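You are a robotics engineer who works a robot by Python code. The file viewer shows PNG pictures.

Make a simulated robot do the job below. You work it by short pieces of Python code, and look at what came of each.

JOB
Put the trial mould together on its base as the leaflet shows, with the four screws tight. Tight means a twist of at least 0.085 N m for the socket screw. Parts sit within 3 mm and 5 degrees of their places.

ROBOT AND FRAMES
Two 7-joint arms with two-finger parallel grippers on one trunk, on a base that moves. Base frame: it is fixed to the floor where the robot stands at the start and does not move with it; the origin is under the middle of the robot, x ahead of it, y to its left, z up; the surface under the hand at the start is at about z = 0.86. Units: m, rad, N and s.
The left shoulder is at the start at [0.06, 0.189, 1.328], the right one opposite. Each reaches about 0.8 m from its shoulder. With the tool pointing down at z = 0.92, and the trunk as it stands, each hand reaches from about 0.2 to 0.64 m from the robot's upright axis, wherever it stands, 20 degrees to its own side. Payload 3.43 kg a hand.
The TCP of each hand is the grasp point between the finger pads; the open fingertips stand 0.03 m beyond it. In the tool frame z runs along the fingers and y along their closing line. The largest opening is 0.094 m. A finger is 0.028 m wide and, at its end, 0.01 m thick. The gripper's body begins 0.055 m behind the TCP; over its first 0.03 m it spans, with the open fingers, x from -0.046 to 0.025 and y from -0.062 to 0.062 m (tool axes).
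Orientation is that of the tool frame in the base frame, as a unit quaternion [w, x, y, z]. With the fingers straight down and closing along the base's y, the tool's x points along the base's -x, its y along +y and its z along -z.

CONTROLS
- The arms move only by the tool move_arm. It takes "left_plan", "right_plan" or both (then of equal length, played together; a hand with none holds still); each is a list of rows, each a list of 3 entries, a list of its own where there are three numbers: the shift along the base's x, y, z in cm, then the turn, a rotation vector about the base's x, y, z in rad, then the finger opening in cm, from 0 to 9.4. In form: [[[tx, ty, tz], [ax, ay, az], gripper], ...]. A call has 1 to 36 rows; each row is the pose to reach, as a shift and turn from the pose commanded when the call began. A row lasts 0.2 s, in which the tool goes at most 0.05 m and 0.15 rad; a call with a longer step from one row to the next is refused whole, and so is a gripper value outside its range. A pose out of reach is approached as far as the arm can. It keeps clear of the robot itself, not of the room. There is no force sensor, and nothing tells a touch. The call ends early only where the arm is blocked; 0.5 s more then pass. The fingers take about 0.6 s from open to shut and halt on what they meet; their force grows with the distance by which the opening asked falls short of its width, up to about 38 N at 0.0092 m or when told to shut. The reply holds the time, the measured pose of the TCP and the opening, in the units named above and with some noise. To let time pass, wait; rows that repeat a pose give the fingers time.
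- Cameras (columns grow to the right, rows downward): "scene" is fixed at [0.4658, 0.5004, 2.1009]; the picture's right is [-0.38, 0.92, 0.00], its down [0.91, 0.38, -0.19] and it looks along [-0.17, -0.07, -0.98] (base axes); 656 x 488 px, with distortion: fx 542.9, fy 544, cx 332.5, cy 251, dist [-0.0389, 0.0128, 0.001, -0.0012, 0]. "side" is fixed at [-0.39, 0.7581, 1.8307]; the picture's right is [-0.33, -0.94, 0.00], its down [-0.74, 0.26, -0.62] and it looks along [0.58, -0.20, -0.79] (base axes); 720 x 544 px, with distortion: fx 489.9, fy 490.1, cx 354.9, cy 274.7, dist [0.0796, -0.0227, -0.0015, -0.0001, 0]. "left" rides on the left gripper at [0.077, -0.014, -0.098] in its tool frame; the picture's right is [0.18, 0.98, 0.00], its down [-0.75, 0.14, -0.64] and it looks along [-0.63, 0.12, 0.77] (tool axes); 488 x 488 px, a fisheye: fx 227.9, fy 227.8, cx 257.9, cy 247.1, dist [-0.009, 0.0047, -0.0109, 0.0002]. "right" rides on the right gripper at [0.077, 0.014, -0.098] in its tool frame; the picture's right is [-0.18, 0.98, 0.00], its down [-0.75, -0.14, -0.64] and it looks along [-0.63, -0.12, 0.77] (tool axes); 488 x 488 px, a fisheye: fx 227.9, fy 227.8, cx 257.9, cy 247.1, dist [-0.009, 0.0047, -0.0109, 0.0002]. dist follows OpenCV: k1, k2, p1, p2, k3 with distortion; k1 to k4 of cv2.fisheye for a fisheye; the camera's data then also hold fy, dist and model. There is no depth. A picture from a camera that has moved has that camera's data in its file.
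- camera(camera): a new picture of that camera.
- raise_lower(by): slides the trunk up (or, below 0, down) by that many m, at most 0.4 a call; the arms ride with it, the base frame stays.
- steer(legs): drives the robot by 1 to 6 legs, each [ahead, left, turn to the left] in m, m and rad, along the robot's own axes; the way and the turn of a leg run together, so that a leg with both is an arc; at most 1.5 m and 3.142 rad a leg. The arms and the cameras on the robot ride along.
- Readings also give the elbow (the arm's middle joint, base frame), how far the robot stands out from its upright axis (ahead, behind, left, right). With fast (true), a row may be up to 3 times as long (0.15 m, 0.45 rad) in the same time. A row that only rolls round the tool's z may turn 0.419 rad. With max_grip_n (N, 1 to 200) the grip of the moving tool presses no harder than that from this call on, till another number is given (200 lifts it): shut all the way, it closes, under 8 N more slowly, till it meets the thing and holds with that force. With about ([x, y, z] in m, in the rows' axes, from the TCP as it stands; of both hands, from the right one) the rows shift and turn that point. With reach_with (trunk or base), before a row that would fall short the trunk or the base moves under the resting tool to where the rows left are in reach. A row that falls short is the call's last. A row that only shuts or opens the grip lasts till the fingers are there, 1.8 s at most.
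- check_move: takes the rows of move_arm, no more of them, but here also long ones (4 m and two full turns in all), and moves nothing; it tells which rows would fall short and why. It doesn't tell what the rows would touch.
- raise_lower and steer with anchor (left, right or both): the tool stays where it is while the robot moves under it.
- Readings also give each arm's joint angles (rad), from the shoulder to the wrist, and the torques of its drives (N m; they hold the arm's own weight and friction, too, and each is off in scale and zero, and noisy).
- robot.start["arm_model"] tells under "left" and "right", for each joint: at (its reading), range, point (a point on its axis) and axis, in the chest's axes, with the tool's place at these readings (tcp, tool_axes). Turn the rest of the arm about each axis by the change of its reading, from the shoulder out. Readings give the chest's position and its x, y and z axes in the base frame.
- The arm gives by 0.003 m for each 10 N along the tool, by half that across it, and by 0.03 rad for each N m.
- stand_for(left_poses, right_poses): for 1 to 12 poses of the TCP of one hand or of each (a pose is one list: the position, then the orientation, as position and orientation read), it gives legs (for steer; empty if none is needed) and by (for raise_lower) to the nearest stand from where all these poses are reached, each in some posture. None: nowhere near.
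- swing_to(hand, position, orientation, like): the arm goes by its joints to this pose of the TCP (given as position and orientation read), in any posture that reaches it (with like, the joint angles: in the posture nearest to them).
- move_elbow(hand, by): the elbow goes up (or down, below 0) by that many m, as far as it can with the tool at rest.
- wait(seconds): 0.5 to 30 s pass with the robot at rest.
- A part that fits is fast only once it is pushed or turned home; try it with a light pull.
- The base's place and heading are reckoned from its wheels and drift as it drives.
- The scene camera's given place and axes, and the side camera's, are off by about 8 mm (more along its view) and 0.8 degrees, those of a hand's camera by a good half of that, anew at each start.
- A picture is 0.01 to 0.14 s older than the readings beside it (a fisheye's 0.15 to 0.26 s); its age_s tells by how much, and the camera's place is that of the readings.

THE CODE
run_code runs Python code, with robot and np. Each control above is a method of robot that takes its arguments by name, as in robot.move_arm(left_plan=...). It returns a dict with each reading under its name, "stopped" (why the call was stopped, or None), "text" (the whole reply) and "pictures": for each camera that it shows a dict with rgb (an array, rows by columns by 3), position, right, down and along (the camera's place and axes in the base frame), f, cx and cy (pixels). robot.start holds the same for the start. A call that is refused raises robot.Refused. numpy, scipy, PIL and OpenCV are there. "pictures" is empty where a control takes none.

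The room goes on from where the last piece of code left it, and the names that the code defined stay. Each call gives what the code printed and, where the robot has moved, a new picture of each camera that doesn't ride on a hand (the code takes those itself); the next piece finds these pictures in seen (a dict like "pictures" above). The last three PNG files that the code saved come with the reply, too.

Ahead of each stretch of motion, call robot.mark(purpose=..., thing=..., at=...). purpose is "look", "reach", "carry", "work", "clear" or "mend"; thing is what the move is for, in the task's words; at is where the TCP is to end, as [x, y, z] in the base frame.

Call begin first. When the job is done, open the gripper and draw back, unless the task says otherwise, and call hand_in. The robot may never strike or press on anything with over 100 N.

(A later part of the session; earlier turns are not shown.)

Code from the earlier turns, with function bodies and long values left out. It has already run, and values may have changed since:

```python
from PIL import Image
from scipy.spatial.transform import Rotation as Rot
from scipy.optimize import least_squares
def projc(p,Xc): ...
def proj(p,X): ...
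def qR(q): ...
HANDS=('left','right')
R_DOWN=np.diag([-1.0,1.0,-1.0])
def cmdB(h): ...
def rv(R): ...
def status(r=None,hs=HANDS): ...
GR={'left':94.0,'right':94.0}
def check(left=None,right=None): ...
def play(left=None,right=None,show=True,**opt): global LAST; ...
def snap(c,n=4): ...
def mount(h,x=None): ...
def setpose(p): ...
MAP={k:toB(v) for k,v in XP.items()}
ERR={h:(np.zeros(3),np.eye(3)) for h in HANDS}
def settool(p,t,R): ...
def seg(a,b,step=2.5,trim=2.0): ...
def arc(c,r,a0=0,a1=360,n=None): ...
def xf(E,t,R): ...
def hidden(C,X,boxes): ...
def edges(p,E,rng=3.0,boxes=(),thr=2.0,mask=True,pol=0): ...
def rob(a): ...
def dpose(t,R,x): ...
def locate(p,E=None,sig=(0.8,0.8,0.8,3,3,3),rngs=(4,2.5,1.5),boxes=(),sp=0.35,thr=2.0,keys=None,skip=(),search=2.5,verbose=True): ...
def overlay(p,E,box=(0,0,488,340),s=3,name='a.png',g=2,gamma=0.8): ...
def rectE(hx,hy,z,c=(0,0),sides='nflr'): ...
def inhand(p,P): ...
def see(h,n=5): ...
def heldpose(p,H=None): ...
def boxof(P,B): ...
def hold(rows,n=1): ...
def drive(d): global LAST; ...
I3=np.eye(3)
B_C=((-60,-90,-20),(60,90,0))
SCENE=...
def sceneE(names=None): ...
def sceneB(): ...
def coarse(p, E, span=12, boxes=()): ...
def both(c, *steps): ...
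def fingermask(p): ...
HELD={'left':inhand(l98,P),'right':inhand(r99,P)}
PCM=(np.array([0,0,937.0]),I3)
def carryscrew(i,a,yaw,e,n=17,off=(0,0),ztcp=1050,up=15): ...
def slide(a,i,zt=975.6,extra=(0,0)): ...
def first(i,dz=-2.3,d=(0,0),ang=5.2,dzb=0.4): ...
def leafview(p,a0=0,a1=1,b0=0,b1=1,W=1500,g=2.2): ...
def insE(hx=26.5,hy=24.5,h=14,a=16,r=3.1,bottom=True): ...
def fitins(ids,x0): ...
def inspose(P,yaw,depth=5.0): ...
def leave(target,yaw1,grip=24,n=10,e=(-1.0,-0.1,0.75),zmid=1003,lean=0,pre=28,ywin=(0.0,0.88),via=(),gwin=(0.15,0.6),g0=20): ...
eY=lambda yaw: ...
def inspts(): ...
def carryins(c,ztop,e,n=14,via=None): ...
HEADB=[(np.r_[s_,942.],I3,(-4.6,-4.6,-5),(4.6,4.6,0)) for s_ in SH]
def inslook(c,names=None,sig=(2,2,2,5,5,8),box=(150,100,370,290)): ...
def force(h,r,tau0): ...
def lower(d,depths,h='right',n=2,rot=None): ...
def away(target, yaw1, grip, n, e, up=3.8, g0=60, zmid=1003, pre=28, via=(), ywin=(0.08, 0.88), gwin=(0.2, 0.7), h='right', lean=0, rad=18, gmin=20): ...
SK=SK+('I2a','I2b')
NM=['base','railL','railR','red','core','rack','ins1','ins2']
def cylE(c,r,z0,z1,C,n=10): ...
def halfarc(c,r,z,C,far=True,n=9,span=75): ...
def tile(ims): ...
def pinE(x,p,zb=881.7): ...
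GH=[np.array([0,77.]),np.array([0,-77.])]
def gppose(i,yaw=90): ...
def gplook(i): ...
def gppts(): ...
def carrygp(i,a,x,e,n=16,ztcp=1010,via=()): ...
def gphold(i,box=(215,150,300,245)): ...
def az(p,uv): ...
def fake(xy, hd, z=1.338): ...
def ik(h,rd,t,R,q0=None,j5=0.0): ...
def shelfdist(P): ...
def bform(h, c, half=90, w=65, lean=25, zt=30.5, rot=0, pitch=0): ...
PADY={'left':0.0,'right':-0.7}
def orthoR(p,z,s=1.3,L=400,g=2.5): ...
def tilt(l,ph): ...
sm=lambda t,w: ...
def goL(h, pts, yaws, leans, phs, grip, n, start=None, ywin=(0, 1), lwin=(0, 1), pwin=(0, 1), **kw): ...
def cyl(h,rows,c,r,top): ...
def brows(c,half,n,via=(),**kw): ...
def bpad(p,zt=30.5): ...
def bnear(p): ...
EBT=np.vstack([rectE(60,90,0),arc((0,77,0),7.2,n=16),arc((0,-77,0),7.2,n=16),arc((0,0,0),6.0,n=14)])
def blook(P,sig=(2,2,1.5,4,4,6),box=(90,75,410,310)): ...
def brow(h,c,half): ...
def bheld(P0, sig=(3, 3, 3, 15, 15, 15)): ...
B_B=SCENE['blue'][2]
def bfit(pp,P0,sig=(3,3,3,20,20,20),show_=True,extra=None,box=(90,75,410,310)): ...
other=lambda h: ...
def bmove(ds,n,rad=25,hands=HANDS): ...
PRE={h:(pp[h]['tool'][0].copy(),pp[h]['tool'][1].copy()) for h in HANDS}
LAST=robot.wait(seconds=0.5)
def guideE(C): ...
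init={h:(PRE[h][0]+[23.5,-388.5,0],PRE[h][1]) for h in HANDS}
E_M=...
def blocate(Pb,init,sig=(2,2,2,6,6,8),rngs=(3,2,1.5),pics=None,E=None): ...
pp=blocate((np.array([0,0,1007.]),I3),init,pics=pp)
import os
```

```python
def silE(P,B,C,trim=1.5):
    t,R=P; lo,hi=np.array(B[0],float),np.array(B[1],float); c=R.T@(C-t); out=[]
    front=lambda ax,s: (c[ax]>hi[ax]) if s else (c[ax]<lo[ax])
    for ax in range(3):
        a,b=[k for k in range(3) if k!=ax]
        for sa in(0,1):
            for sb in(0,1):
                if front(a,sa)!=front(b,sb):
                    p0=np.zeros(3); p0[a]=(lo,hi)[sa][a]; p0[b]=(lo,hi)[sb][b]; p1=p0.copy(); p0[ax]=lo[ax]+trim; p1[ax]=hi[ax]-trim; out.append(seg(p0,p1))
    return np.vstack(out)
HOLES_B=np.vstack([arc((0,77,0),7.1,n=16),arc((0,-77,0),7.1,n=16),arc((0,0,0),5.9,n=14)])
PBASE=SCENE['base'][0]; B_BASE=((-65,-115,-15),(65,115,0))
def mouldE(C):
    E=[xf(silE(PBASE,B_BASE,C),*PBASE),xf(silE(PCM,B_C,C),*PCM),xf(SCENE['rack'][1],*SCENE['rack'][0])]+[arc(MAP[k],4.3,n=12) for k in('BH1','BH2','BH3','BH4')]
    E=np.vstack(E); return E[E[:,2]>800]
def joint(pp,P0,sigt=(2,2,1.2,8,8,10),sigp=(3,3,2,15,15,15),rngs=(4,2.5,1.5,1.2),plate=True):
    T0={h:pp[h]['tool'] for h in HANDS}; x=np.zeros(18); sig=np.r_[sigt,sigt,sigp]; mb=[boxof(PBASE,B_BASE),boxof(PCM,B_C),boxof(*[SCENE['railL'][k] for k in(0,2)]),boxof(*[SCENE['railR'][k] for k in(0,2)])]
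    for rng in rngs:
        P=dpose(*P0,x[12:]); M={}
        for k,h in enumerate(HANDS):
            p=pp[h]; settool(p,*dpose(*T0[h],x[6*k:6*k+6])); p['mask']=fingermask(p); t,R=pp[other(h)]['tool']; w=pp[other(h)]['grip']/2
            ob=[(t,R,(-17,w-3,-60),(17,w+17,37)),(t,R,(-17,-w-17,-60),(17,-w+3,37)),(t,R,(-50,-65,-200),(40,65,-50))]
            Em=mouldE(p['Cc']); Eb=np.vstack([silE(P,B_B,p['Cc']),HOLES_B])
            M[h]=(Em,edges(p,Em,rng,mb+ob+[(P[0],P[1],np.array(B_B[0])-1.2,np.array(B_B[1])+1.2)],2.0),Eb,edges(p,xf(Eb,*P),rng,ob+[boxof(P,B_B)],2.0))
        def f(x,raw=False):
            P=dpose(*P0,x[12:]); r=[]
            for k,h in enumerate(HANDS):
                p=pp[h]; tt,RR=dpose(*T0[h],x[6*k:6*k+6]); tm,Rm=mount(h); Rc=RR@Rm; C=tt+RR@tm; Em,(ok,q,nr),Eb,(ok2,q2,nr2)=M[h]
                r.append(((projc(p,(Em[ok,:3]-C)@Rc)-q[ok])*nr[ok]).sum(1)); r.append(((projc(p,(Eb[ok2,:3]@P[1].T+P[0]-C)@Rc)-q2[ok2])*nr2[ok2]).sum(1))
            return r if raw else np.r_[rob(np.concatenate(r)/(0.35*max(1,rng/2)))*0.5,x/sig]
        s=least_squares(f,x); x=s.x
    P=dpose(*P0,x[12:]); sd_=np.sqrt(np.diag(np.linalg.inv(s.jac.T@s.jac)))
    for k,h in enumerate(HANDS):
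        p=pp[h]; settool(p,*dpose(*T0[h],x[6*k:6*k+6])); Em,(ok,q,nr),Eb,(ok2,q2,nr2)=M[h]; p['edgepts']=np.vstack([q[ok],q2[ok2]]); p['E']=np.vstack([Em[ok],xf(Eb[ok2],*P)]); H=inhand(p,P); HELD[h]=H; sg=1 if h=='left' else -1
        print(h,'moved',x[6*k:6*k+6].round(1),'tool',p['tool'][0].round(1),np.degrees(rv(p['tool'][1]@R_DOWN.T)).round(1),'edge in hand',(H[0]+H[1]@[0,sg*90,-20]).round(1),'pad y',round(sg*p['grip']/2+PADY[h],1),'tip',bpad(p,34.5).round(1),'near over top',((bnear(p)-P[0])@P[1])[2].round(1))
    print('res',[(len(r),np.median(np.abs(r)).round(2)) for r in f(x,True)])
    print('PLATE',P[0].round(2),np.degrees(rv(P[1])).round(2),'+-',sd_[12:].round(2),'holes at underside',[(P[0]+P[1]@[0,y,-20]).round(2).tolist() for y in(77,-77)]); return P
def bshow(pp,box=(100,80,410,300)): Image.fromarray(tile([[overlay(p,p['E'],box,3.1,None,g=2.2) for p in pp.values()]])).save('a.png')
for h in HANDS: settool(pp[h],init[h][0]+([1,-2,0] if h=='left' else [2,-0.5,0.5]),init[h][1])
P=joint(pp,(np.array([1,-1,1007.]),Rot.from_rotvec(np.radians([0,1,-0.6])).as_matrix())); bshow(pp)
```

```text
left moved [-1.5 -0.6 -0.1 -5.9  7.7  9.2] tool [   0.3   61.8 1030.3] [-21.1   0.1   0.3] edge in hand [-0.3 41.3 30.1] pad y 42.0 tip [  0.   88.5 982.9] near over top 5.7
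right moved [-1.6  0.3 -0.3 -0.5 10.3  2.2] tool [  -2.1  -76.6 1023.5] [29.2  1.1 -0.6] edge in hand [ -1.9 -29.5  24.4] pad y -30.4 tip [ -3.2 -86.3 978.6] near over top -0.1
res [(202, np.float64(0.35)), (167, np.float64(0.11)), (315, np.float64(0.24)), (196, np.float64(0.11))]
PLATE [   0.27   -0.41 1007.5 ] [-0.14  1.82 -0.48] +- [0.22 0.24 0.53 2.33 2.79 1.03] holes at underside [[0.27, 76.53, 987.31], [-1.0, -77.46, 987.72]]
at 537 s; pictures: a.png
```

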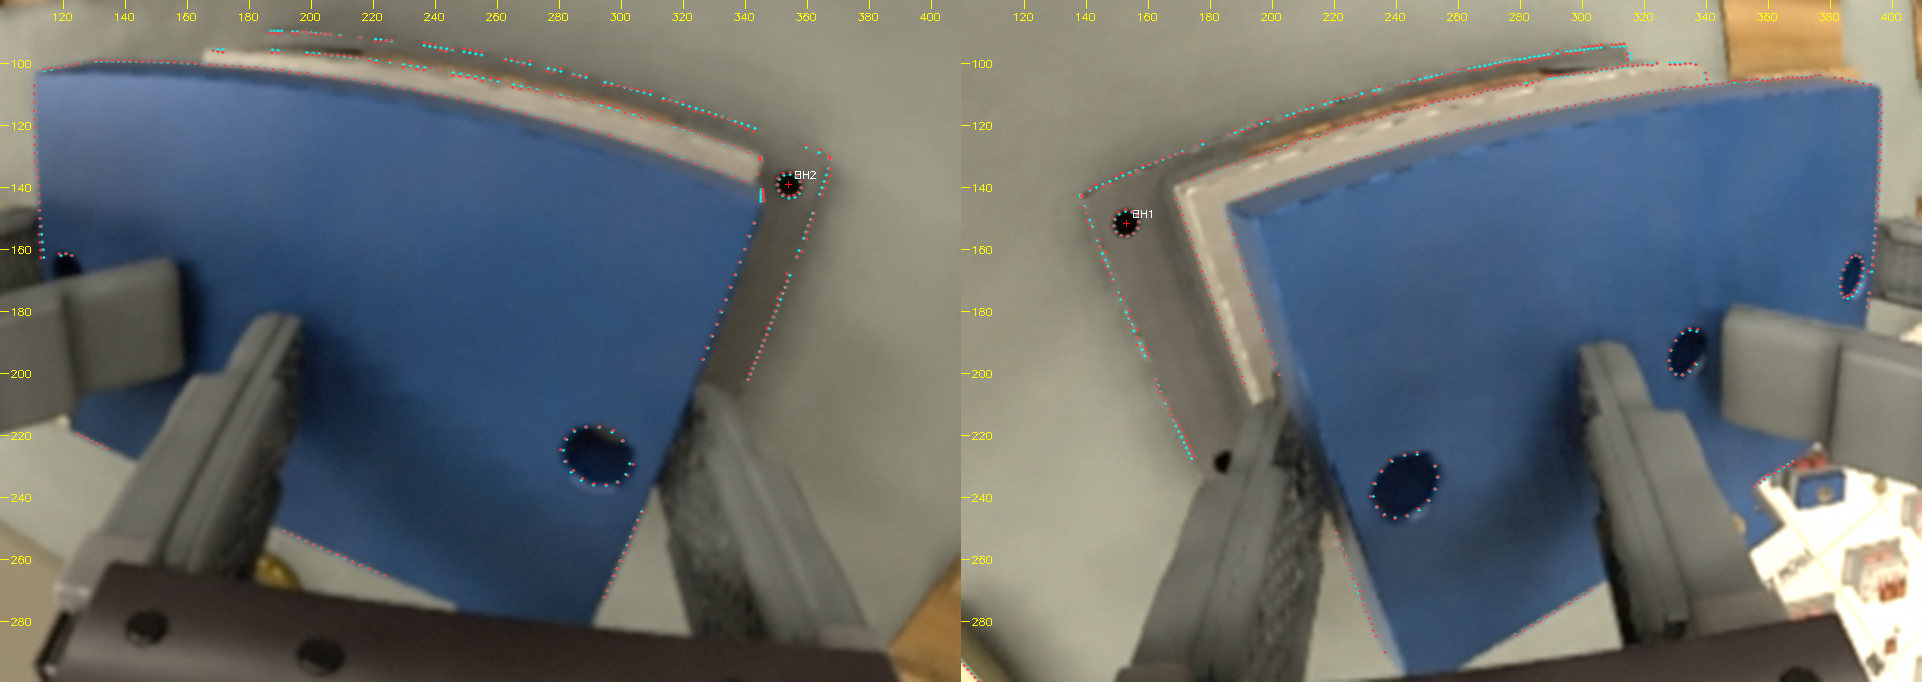

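```python
def fixedcheck(P,n=12):
    ims=[]; out=[]
    for c in('side','scene'):
        p=snap(c,n); setpose(p); mb=[boxof(PBASE,B_BASE),boxof(PCM,B_C),boxof(*[SCENE['railL'][k] for k in(0,2)]),boxof(*[SCENE['railR'][k] for k in(0,2)])]
        E=np.vstack([xf(silE(P,B_B,p['Cc']),*P),xf(rectE(60,90,0),*P),mouldE(p['Cc']),rectE(60,90,937)]); E=E[~hidden(p['Cc'],E[:,:3],mb+[boxof(P,B_B)])]
        u=proj(p,np.array([0,0,950.]))[0].round().astype(int); box=(u[0]-58,u[1]-58,u[0]+58,u[1]+58) if c=='side' else (u[0]-62,u[1]-45,u[0]+62,u[1]+45)
        p['edgepts']=[]; ims.append(overlay(p,E,box,8,None,g=2.2)); out.append(p)
    Image.fromarray(tile([ims])).save('b.png'); return out
fx=fixedcheck(P)
```

```text
at 537 s; pictures: b.png
```

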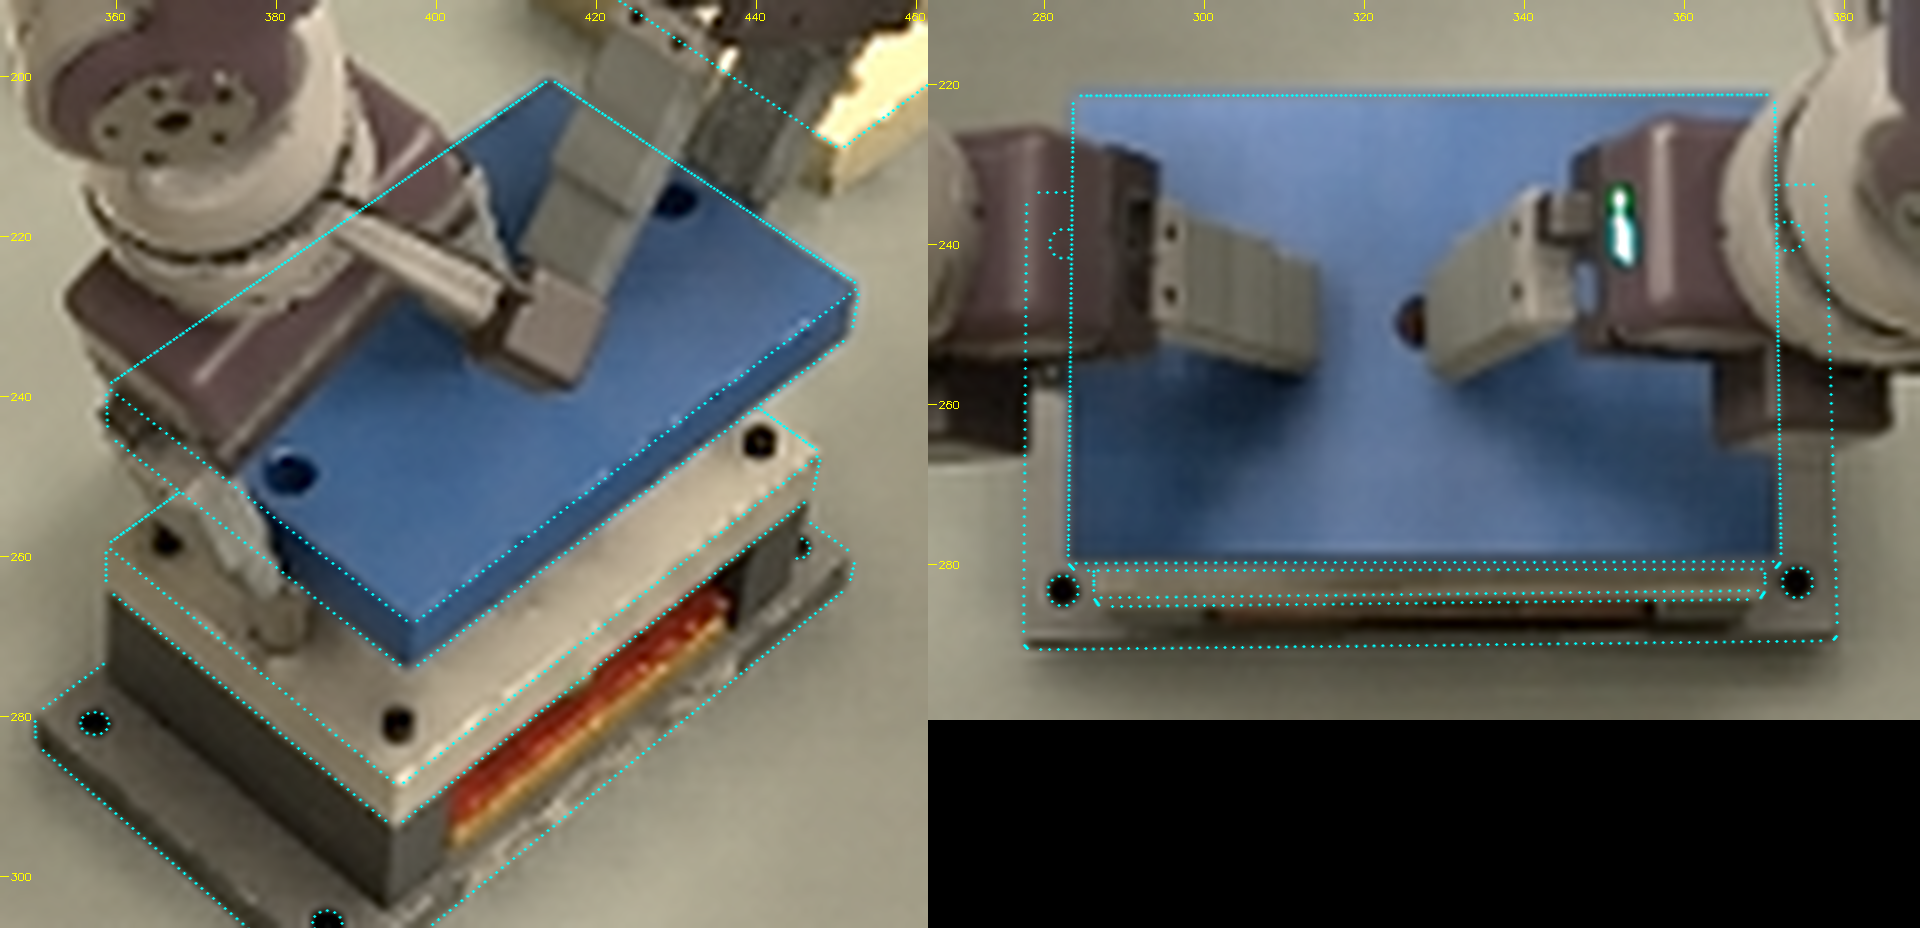

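```python
def under(P): return P[0]+P[1]@[0,0,-20]
c=under(P); w=-np.degrees(rv(P[1]))*[1,0.9,1]; print(c.round(2),w.round(2))
L_,R_=both(c,((-c[0],-c[1],-5),w,3),((0,0,971-(c[2]-5)),(0,0,0),3))
check(left=L_,right=R_)
OLDC={h:cmdB(h) for h in HANDS}; OLDT={h:pp[h]['tool'] for h in HANDS}
r=play(left=hold(L_,2),right=hold(R_,2))
def bsee(OLDC,OLDT,Hh='right',**kw):
    pp={}
    for h in HANDS:
        p=see(h); t,R=cmdB(h); Q=R@OLDC[h][1].T; settool(p,OLDT[h][0]+t-OLDC[h][0],Q@OLDT[h][1]); pp[h]=p
    P=joint(pp,heldpose(pp[Hh]),**kw); bshow(pp); return pp,P
pp,P=bsee(OLDC,OLDT)
```

```text
[ -0.37  -0.46 987.51] [ 0.14 -1.64  0.48]
every row is in reach
left B [   3.8   52.1 1014.6] err [ 1.5 -4.7 -1.1] rot [ 1.91 -0.08 -0.36] grip 83.9 q [-0.15  0.71  0.73  1.38  0.71  0.55 -1.01] tau [-10.26, -15.67, -5.07, 0.25, 3.21, 6.75, 0.41]
right B [   3.2  -82.1 1007.2] err [ -1.2 -19.3  -3.2] rot [-2.06  0.55 -0.56] grip 59.4 q [-0.22  0.14  1.52  1.4   2.23  0.47 -1.47] tau [-5.09, -13.73, -17.5, -9.08, -0.29, 5.97, -0.12]
t 538.2 stopped None chest z 1.3453
left moved [ 1.3  0.3  0.2 -3.7 18.3 -0.1] tool [   0.2   62.5 1014.2] [-21.2  -0.5   0.6] edge in hand [-0.4 41.4 30.1] pad y 42.0 tip [  0.2  89.1 966.8] near over top 5.7
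right moved [ 0.6  0.4  0.6 -3.6 10.9 -4.2] tool [  -1.8  -75.9 1007.5] [29.2  0.2 -0.2] edge in hand [ -1.9 -29.5  24.3] pad y -30.4 tip [ -2.  -85.6 962.6] near over top -0.1
res [(226, np.float64(0.33)), (167, np.float64(0.1)), (300, np.float64(0.26)), (196, np.float64(0.11))]
PLATE [  0.51   0.28 991.48] [-0.25  0.84 -0.19] +- [0.18 0.21 0.48 2.29 2.69 1.04] holes at underside [[0.47, 77.19, 971.15], [-0.03, -76.81, 971.82]]
at 538 s; pictures: scene, side, a.png
```

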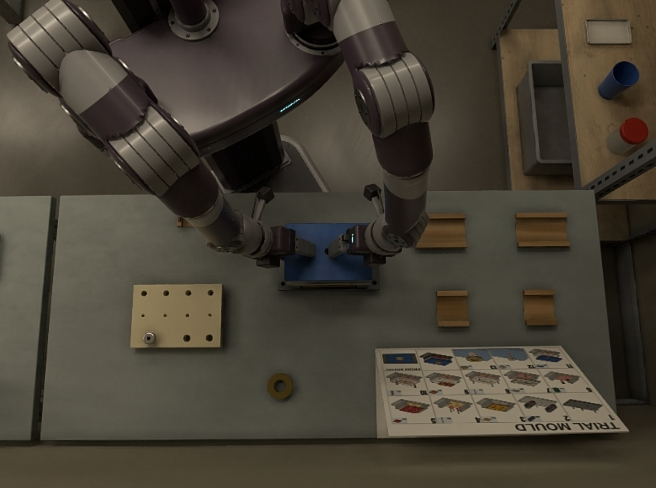

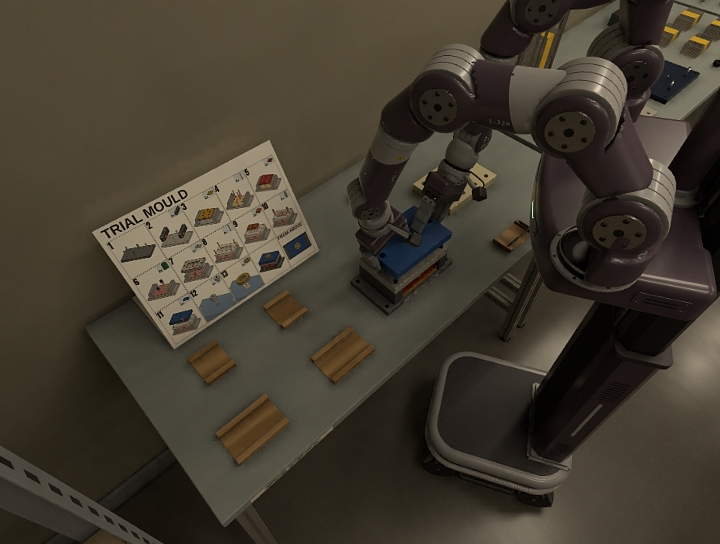

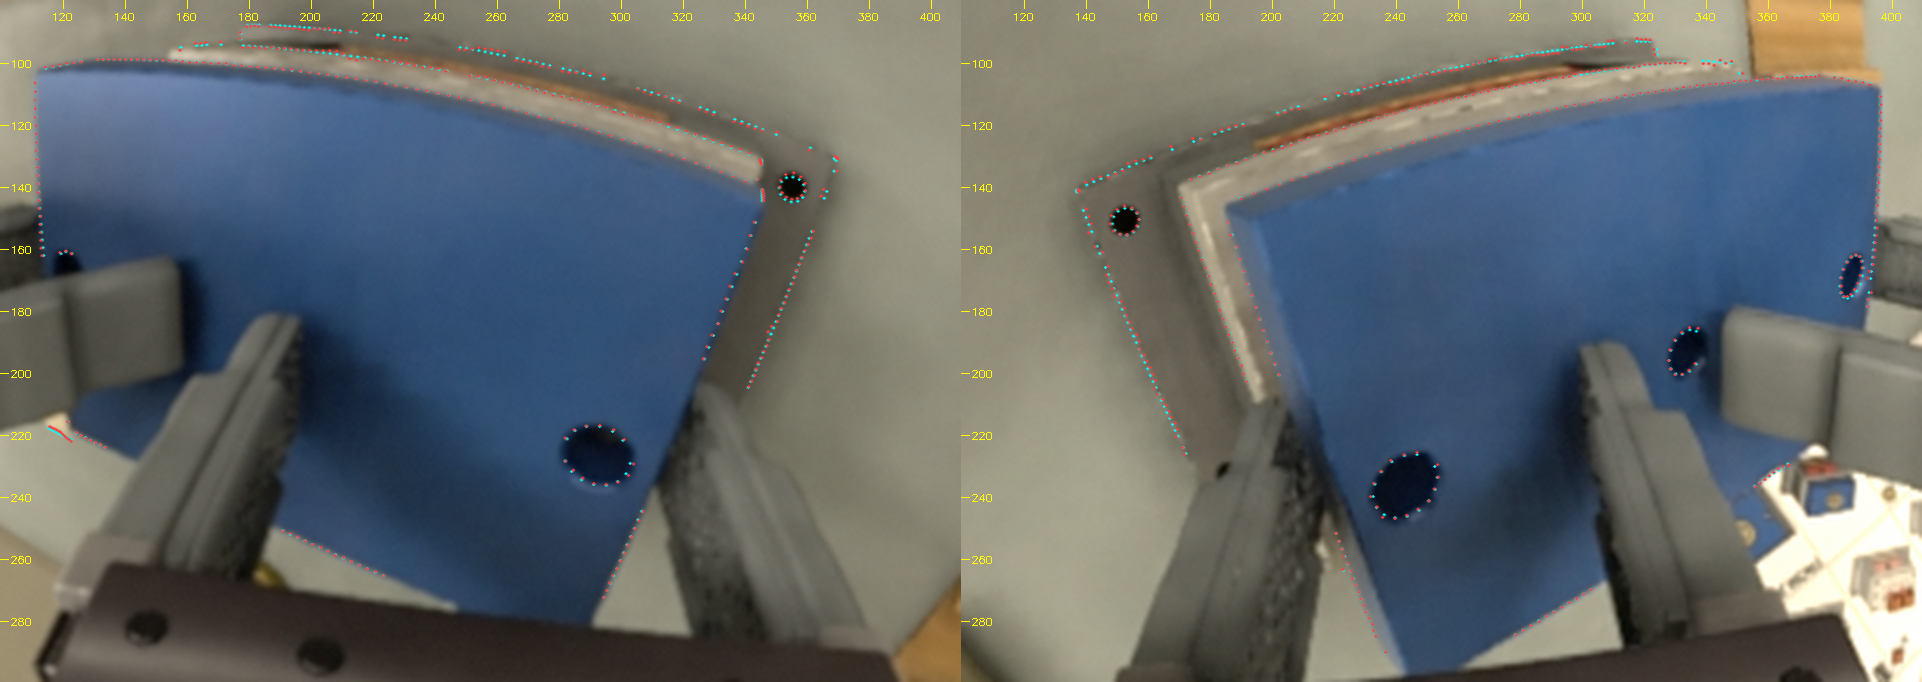

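```python
c=under(P); w=-np.degrees(rv(P[1]))*[1,0.9,1]
L_,R_=both(c,((-c[0],-c[1],-2),w,2),((0,0,-12),(0,0,0),5))
OLDC={h:cmdB(h) for h in HANDS}; OLDT={h:pp[h]['tool'] for h in HANDS}; TAU={h:np.array(LAST[h+'_joint torques']) for h in HANDS}
r=play(left=hold(L_,2),right=hold(R_,2))
for h in HANDS: print(h,force(h,r,TAU[h]))
pp,P=bsee(OLDC,OLDT)
```

```text
left B [   3.2   52.6 1002.2] err [ 1.8 -3.8  0.2] rot [ 1.89  0.1  -0.19] grip 83.8 q [-0.15  0.72  0.78  1.32  0.74  0.53 -1.05] tau [-10.18, -16.03, -4.65, 0.63, 2.89, 6.73, 0.36]
right B [  3.  -81.5 994.2] err [ -0.9 -18.4  -2. ] rot [-1.97  0.58 -0.58] grip 59.1 q [-0.22  0.23  1.5   1.38  2.32  0.5  -1.57] tau [-5.04, -14.85, -16.61, -8.77, -0.46, 5.85, -0.18]
t 540.2 stopped None chest z 1.3467
left [-1.6  0.2  1.7]
right [-1.6 -3.1  5.8]
left moved [ 0.4  0.5 -0.1 -3.7  8.5  0.2] tool [  -0.4   62.6 1000.3] [-21.2  -0.9   0.8] edge in hand [ 0.1 41.2 29.7] pad y 41.9 tip [ -0.3  89.2 953. ] near over top 5.1
right moved [ 0.6  0.2  1.1 -1.4  9.4  3.4] tool [ -1.7 -76.  994.4] [29.3  0.1  0.3] edge in hand [ -1.9 -29.4  24.2] pad y -30.2 tip [ -1.7 -85.5 949.5] near over top -0.1
res [(234, np.float64(0.24)), (164, np.float64(0.18)), (296, np.float64(0.25)), (177, np.float64(0.14))]
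PLATE [  0.07   0.37 978.33] [-0.36  0.59  0.23] +- [0.14 0.18 0.41 2.09 2.55 1.05] holes at underside [[-0.45, 77.24, 957.85], [0.18, -76.75, 958.82]]
at 540 s; pictures: scene, side, a.png
```

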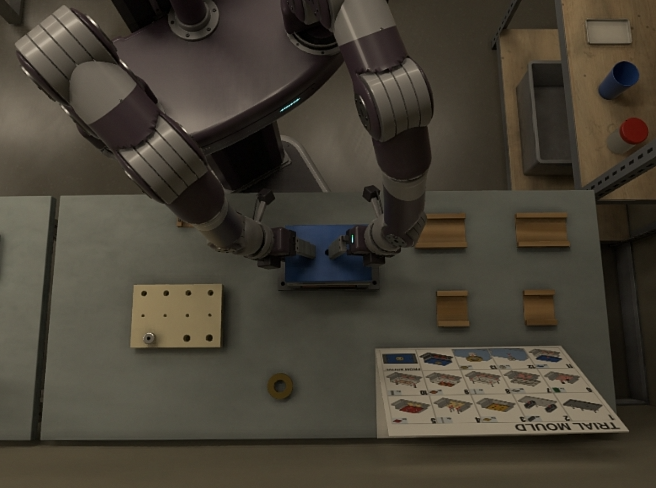

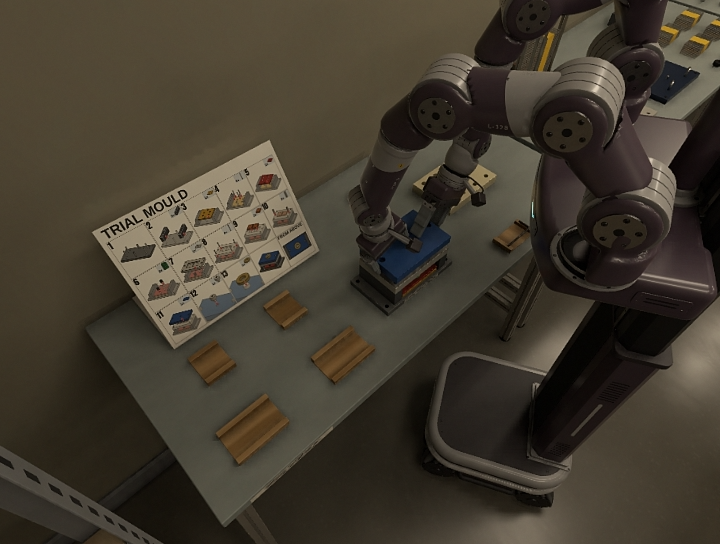

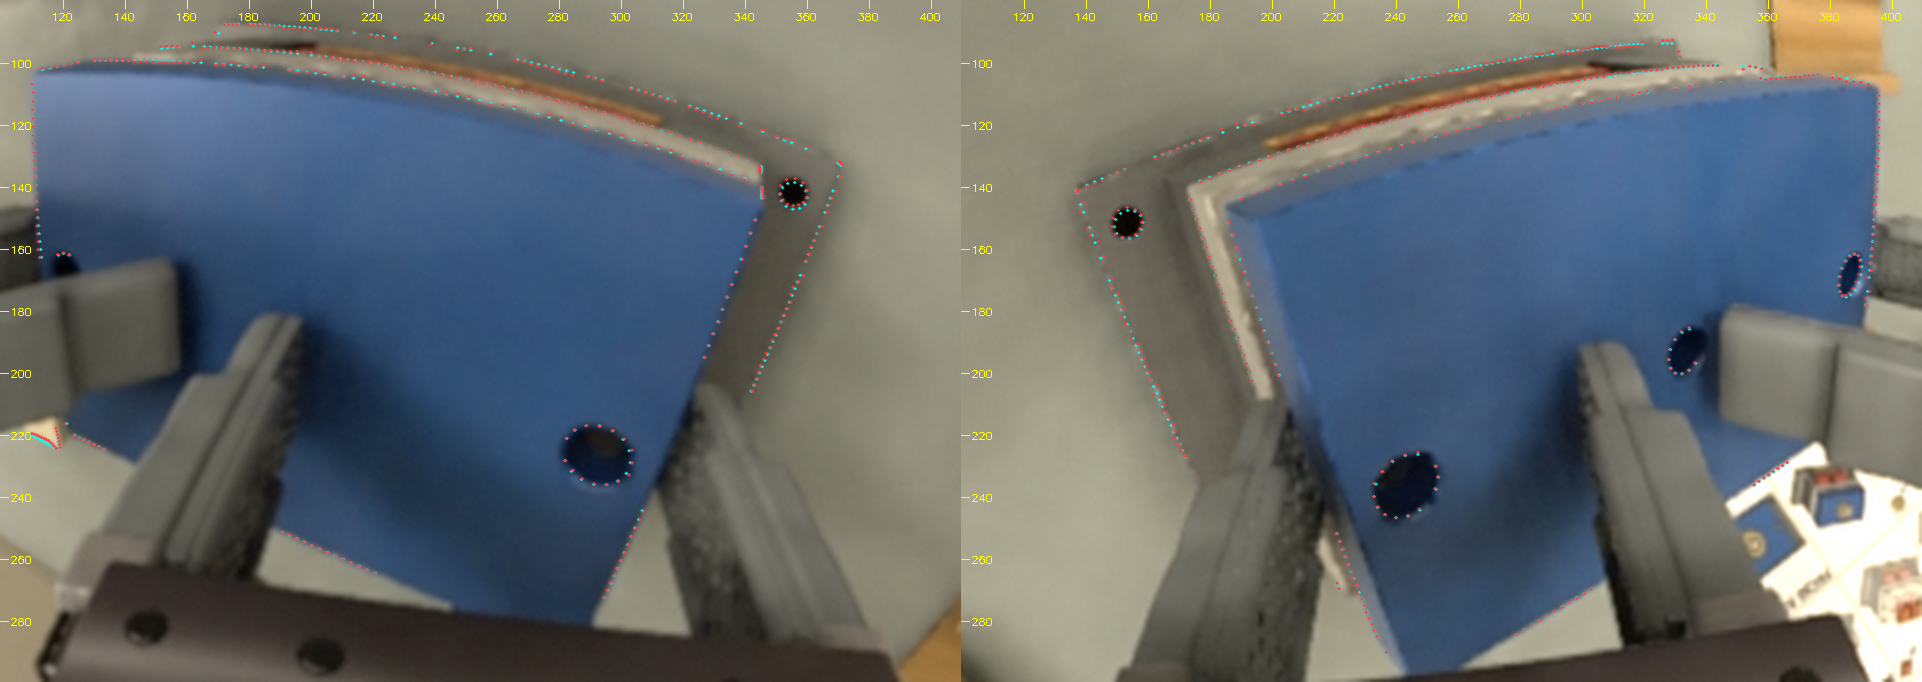

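```python
def steps(h,L,w=(0,0,0),c=None):
    t,R=cmdB(h); out=[]
    for i,(dy,dz) in enumerate(L):
        Q=Rot.from_rotvec(np.radians(w)*min(1,(i+1)/2)).as_matrix(); out.append((c+Q@(t-c)+[0,dy,dz],Q@R,GR[h]))
    return out
c=under(P); w=(0.3,-0.45,-0.1)
R_=steps('right',[(-1.5,-2.5),(-4,-6),(-6.5,-9.4),(-8.5,-10.6),(-10.5,-11.4),(-12.5,-12),(-14.5,-12.4),(-16.5,-12.4),(-18.9,-12.2)],w,c)
L_=steps('left',[(1,-2.3),(2.8,-5.2),(4.7,-8),(6,-9.2),(7,-10.6),(7.8,-11.8),(8.6,-12.8),(9.8,-13),(11.6,-13)],w,c)
OLDC={h:cmdB(h) for h in HANDS}; OLDT={h:pp[h]['tool'] for h in HANDS}; TAU={h:np.array(LAST[h+'_joint torques']) for h in HANDS}
check(left=L_,right=R_)
r=play(left=hold(L_,2),right=hold(R_,2))
DEF={'right':(np.array([-2,-9.3,-2.5]),(-1.8,0.7,-0.6)),'left':(np.array([1,5.8,0.9]),(2.0,0.3,-0.1))}
pp={}
for h in HANDS:
    p=see(h); t,R=cmdB(h); settool(p,OLDT[h][0]+t-OLDC[h][0]-DEF[h][0],Rot.from_rotvec(-np.radians(DEF[h][1])).as_matrix()@R@OLDC[h][1].T@OLDT[h][1]); pp[h]=p
Image.fromarray(tile([[overlay(dict(p,edgepts=[]),np.vstack([xf(EBT,np.array([0,0,957.]),I3),mouldE(p['Cc'])]),(100,80,410,300),3.1,None,g=2.2) for p in pp.values()]])).save('a.png')
fx=fixedcheck((np.array([0,0,957.]),I3))
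```

```text
every row is in reach
left B [  2.9  57.5 987.9] err [  1.8 -10.3  -1.4] rot [ 0.07 -0.   -0.2 ] grip 80.4 q [-0.13  0.77  0.79  1.27  0.77  0.55 -1.1 ] tau [0.66, -16.41, -6.19, -1.56, 0.2, 0.4, 0.14]
right B [  4.  -93.  983.7] err [  0.6 -10.8  -0. ] rot [-0.12  0.02 -0.1 ] grip 56.3 q [-0.17  0.25  1.56  1.33  2.33  0.56 -1.65] tau [-0.66, -7.43, -6.72, -1.31, -0.19, 0.47, -0.02]
t 542.8 stopped None chest z 1.3471
at 543 s; pictures: scene, side, a.png, b.png
```

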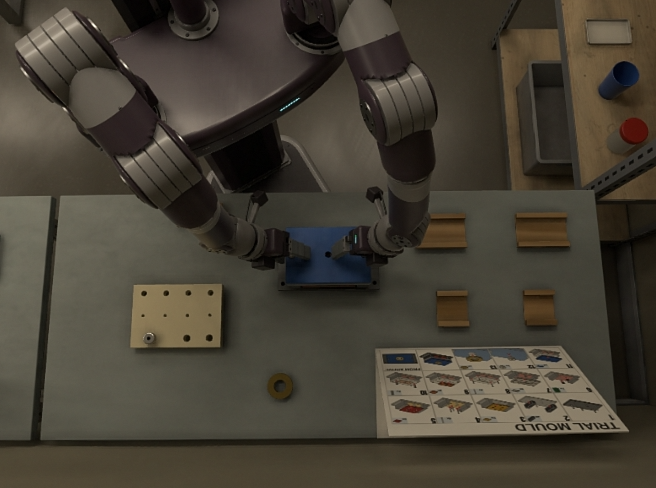

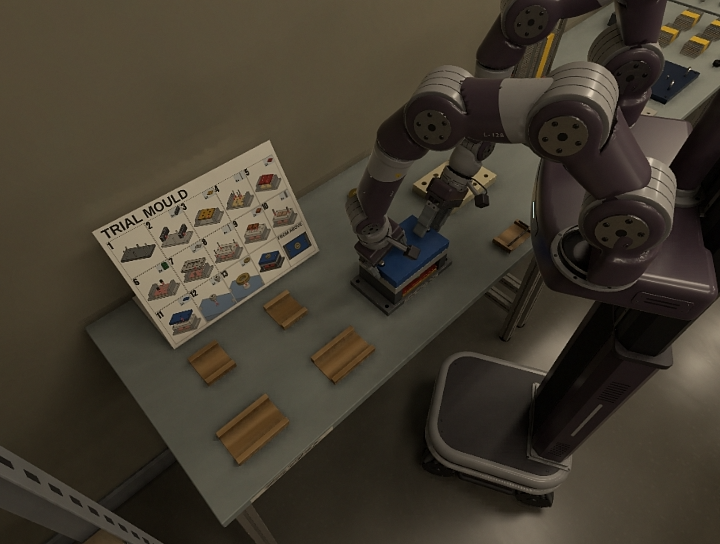

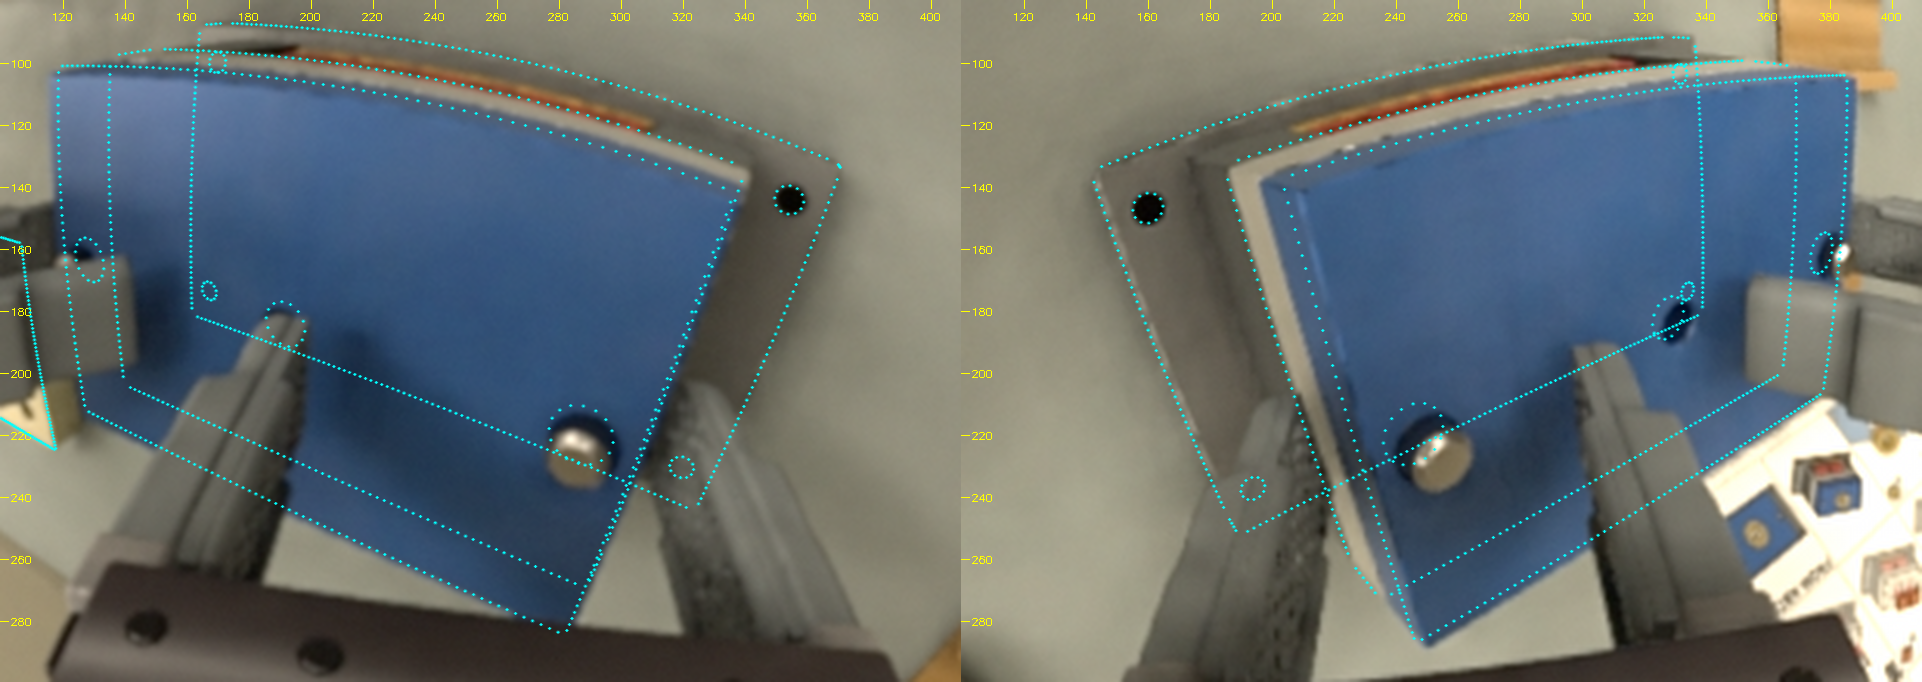

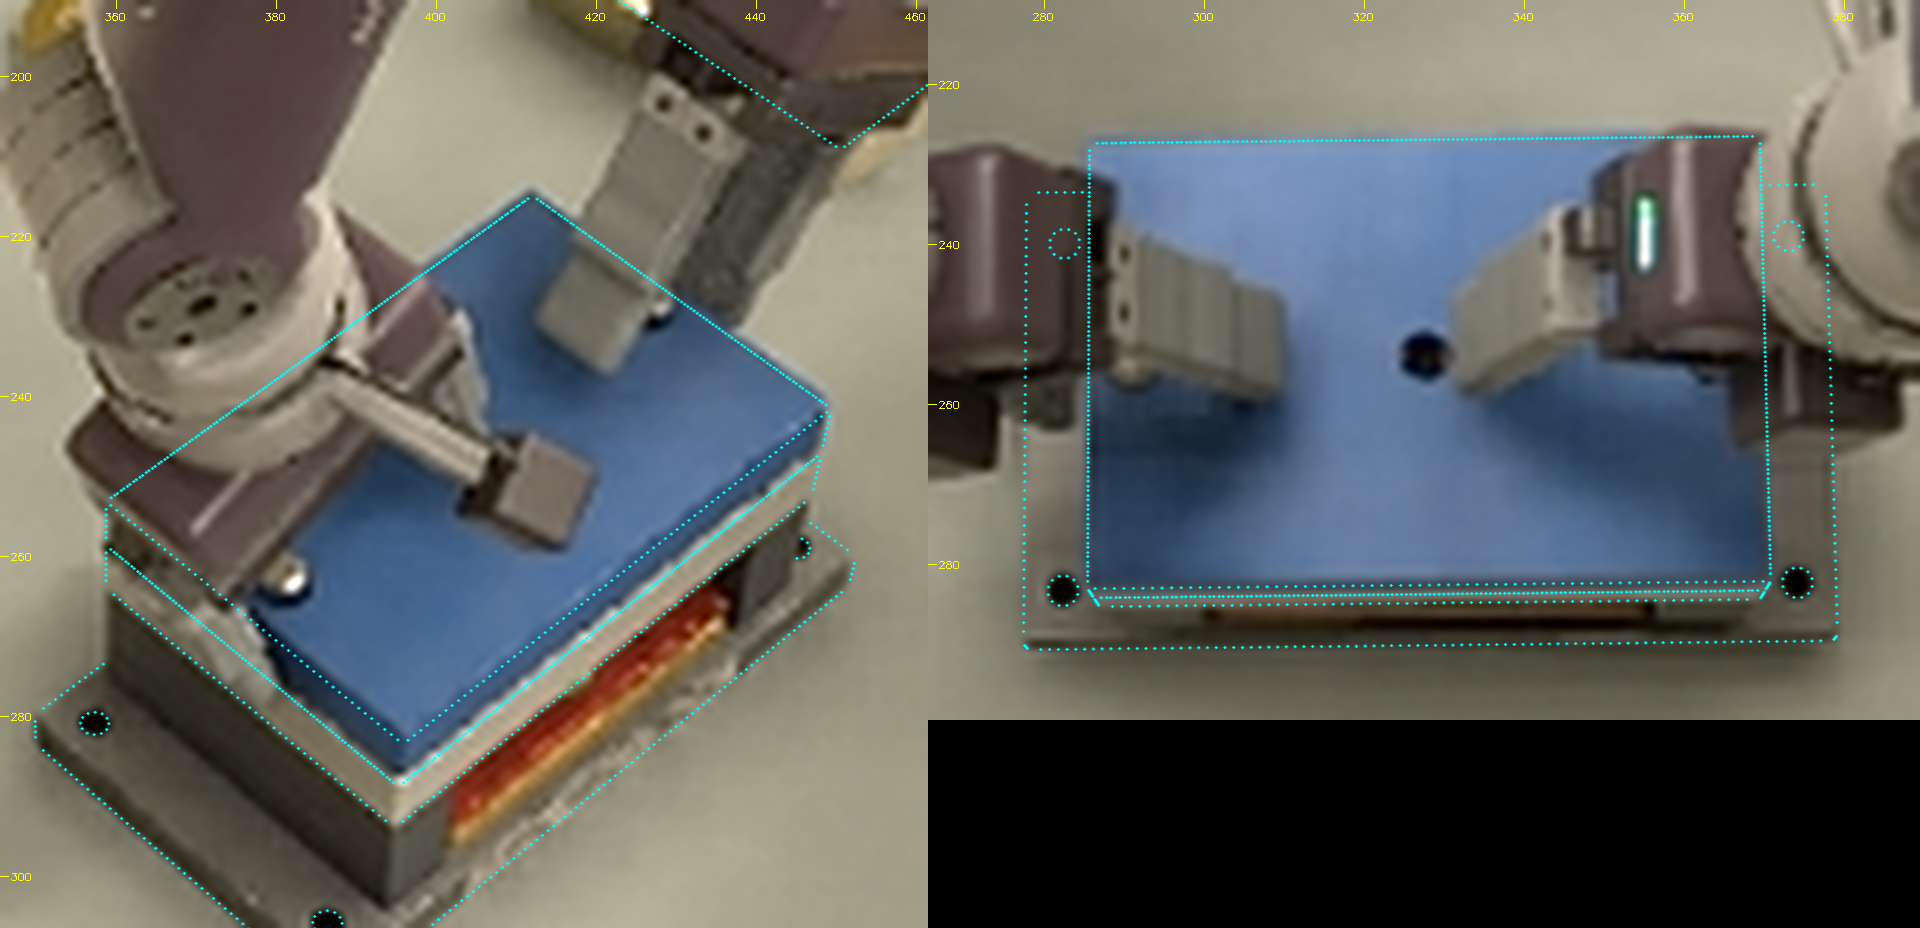

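```python
P=joint(pp,(np.array([0,0,961.]),I3),sigp=(1,1,4,20,20,8)); bshow(pp); fx=fixedcheck(P)
```

```text
left moved [ -1.3  -1.7   0.9  10.3 -11.8   2.4] tool [ -3.   66.5 987.6] [-22.3  -2.3   0.7] edge in hand [-1.6 39.9 35.7] pad y 40.2 tip [ -1.8  90.6 940.5] near over top 11.6
right moved [-0.4 -0.8 -0.6  3.3  5.1 -3.9] tool [ -0.5 -86.7 983.8] [31.6 -0.7  0.8] edge in hand [ -0.7 -26.4  36.2] pad y -28.9 tip [  0.2 -93.1 939.3] near over top 9.6
res [(242, np.float64(0.23)), (165, np.float64(0.17)), (298, np.float64(0.23)), (225, np.float64(0.19))]
PLATE [  0.72  -0.14 959.34] [0.11 0.89 0.31] +- [0.12 0.18 0.44 2.27 2.58 1.11] holes at underside [[-0.01, 76.9, 939.5], [0.83, -77.1, 939.19]]
at 543 s; pictures: a.png, b.png
```

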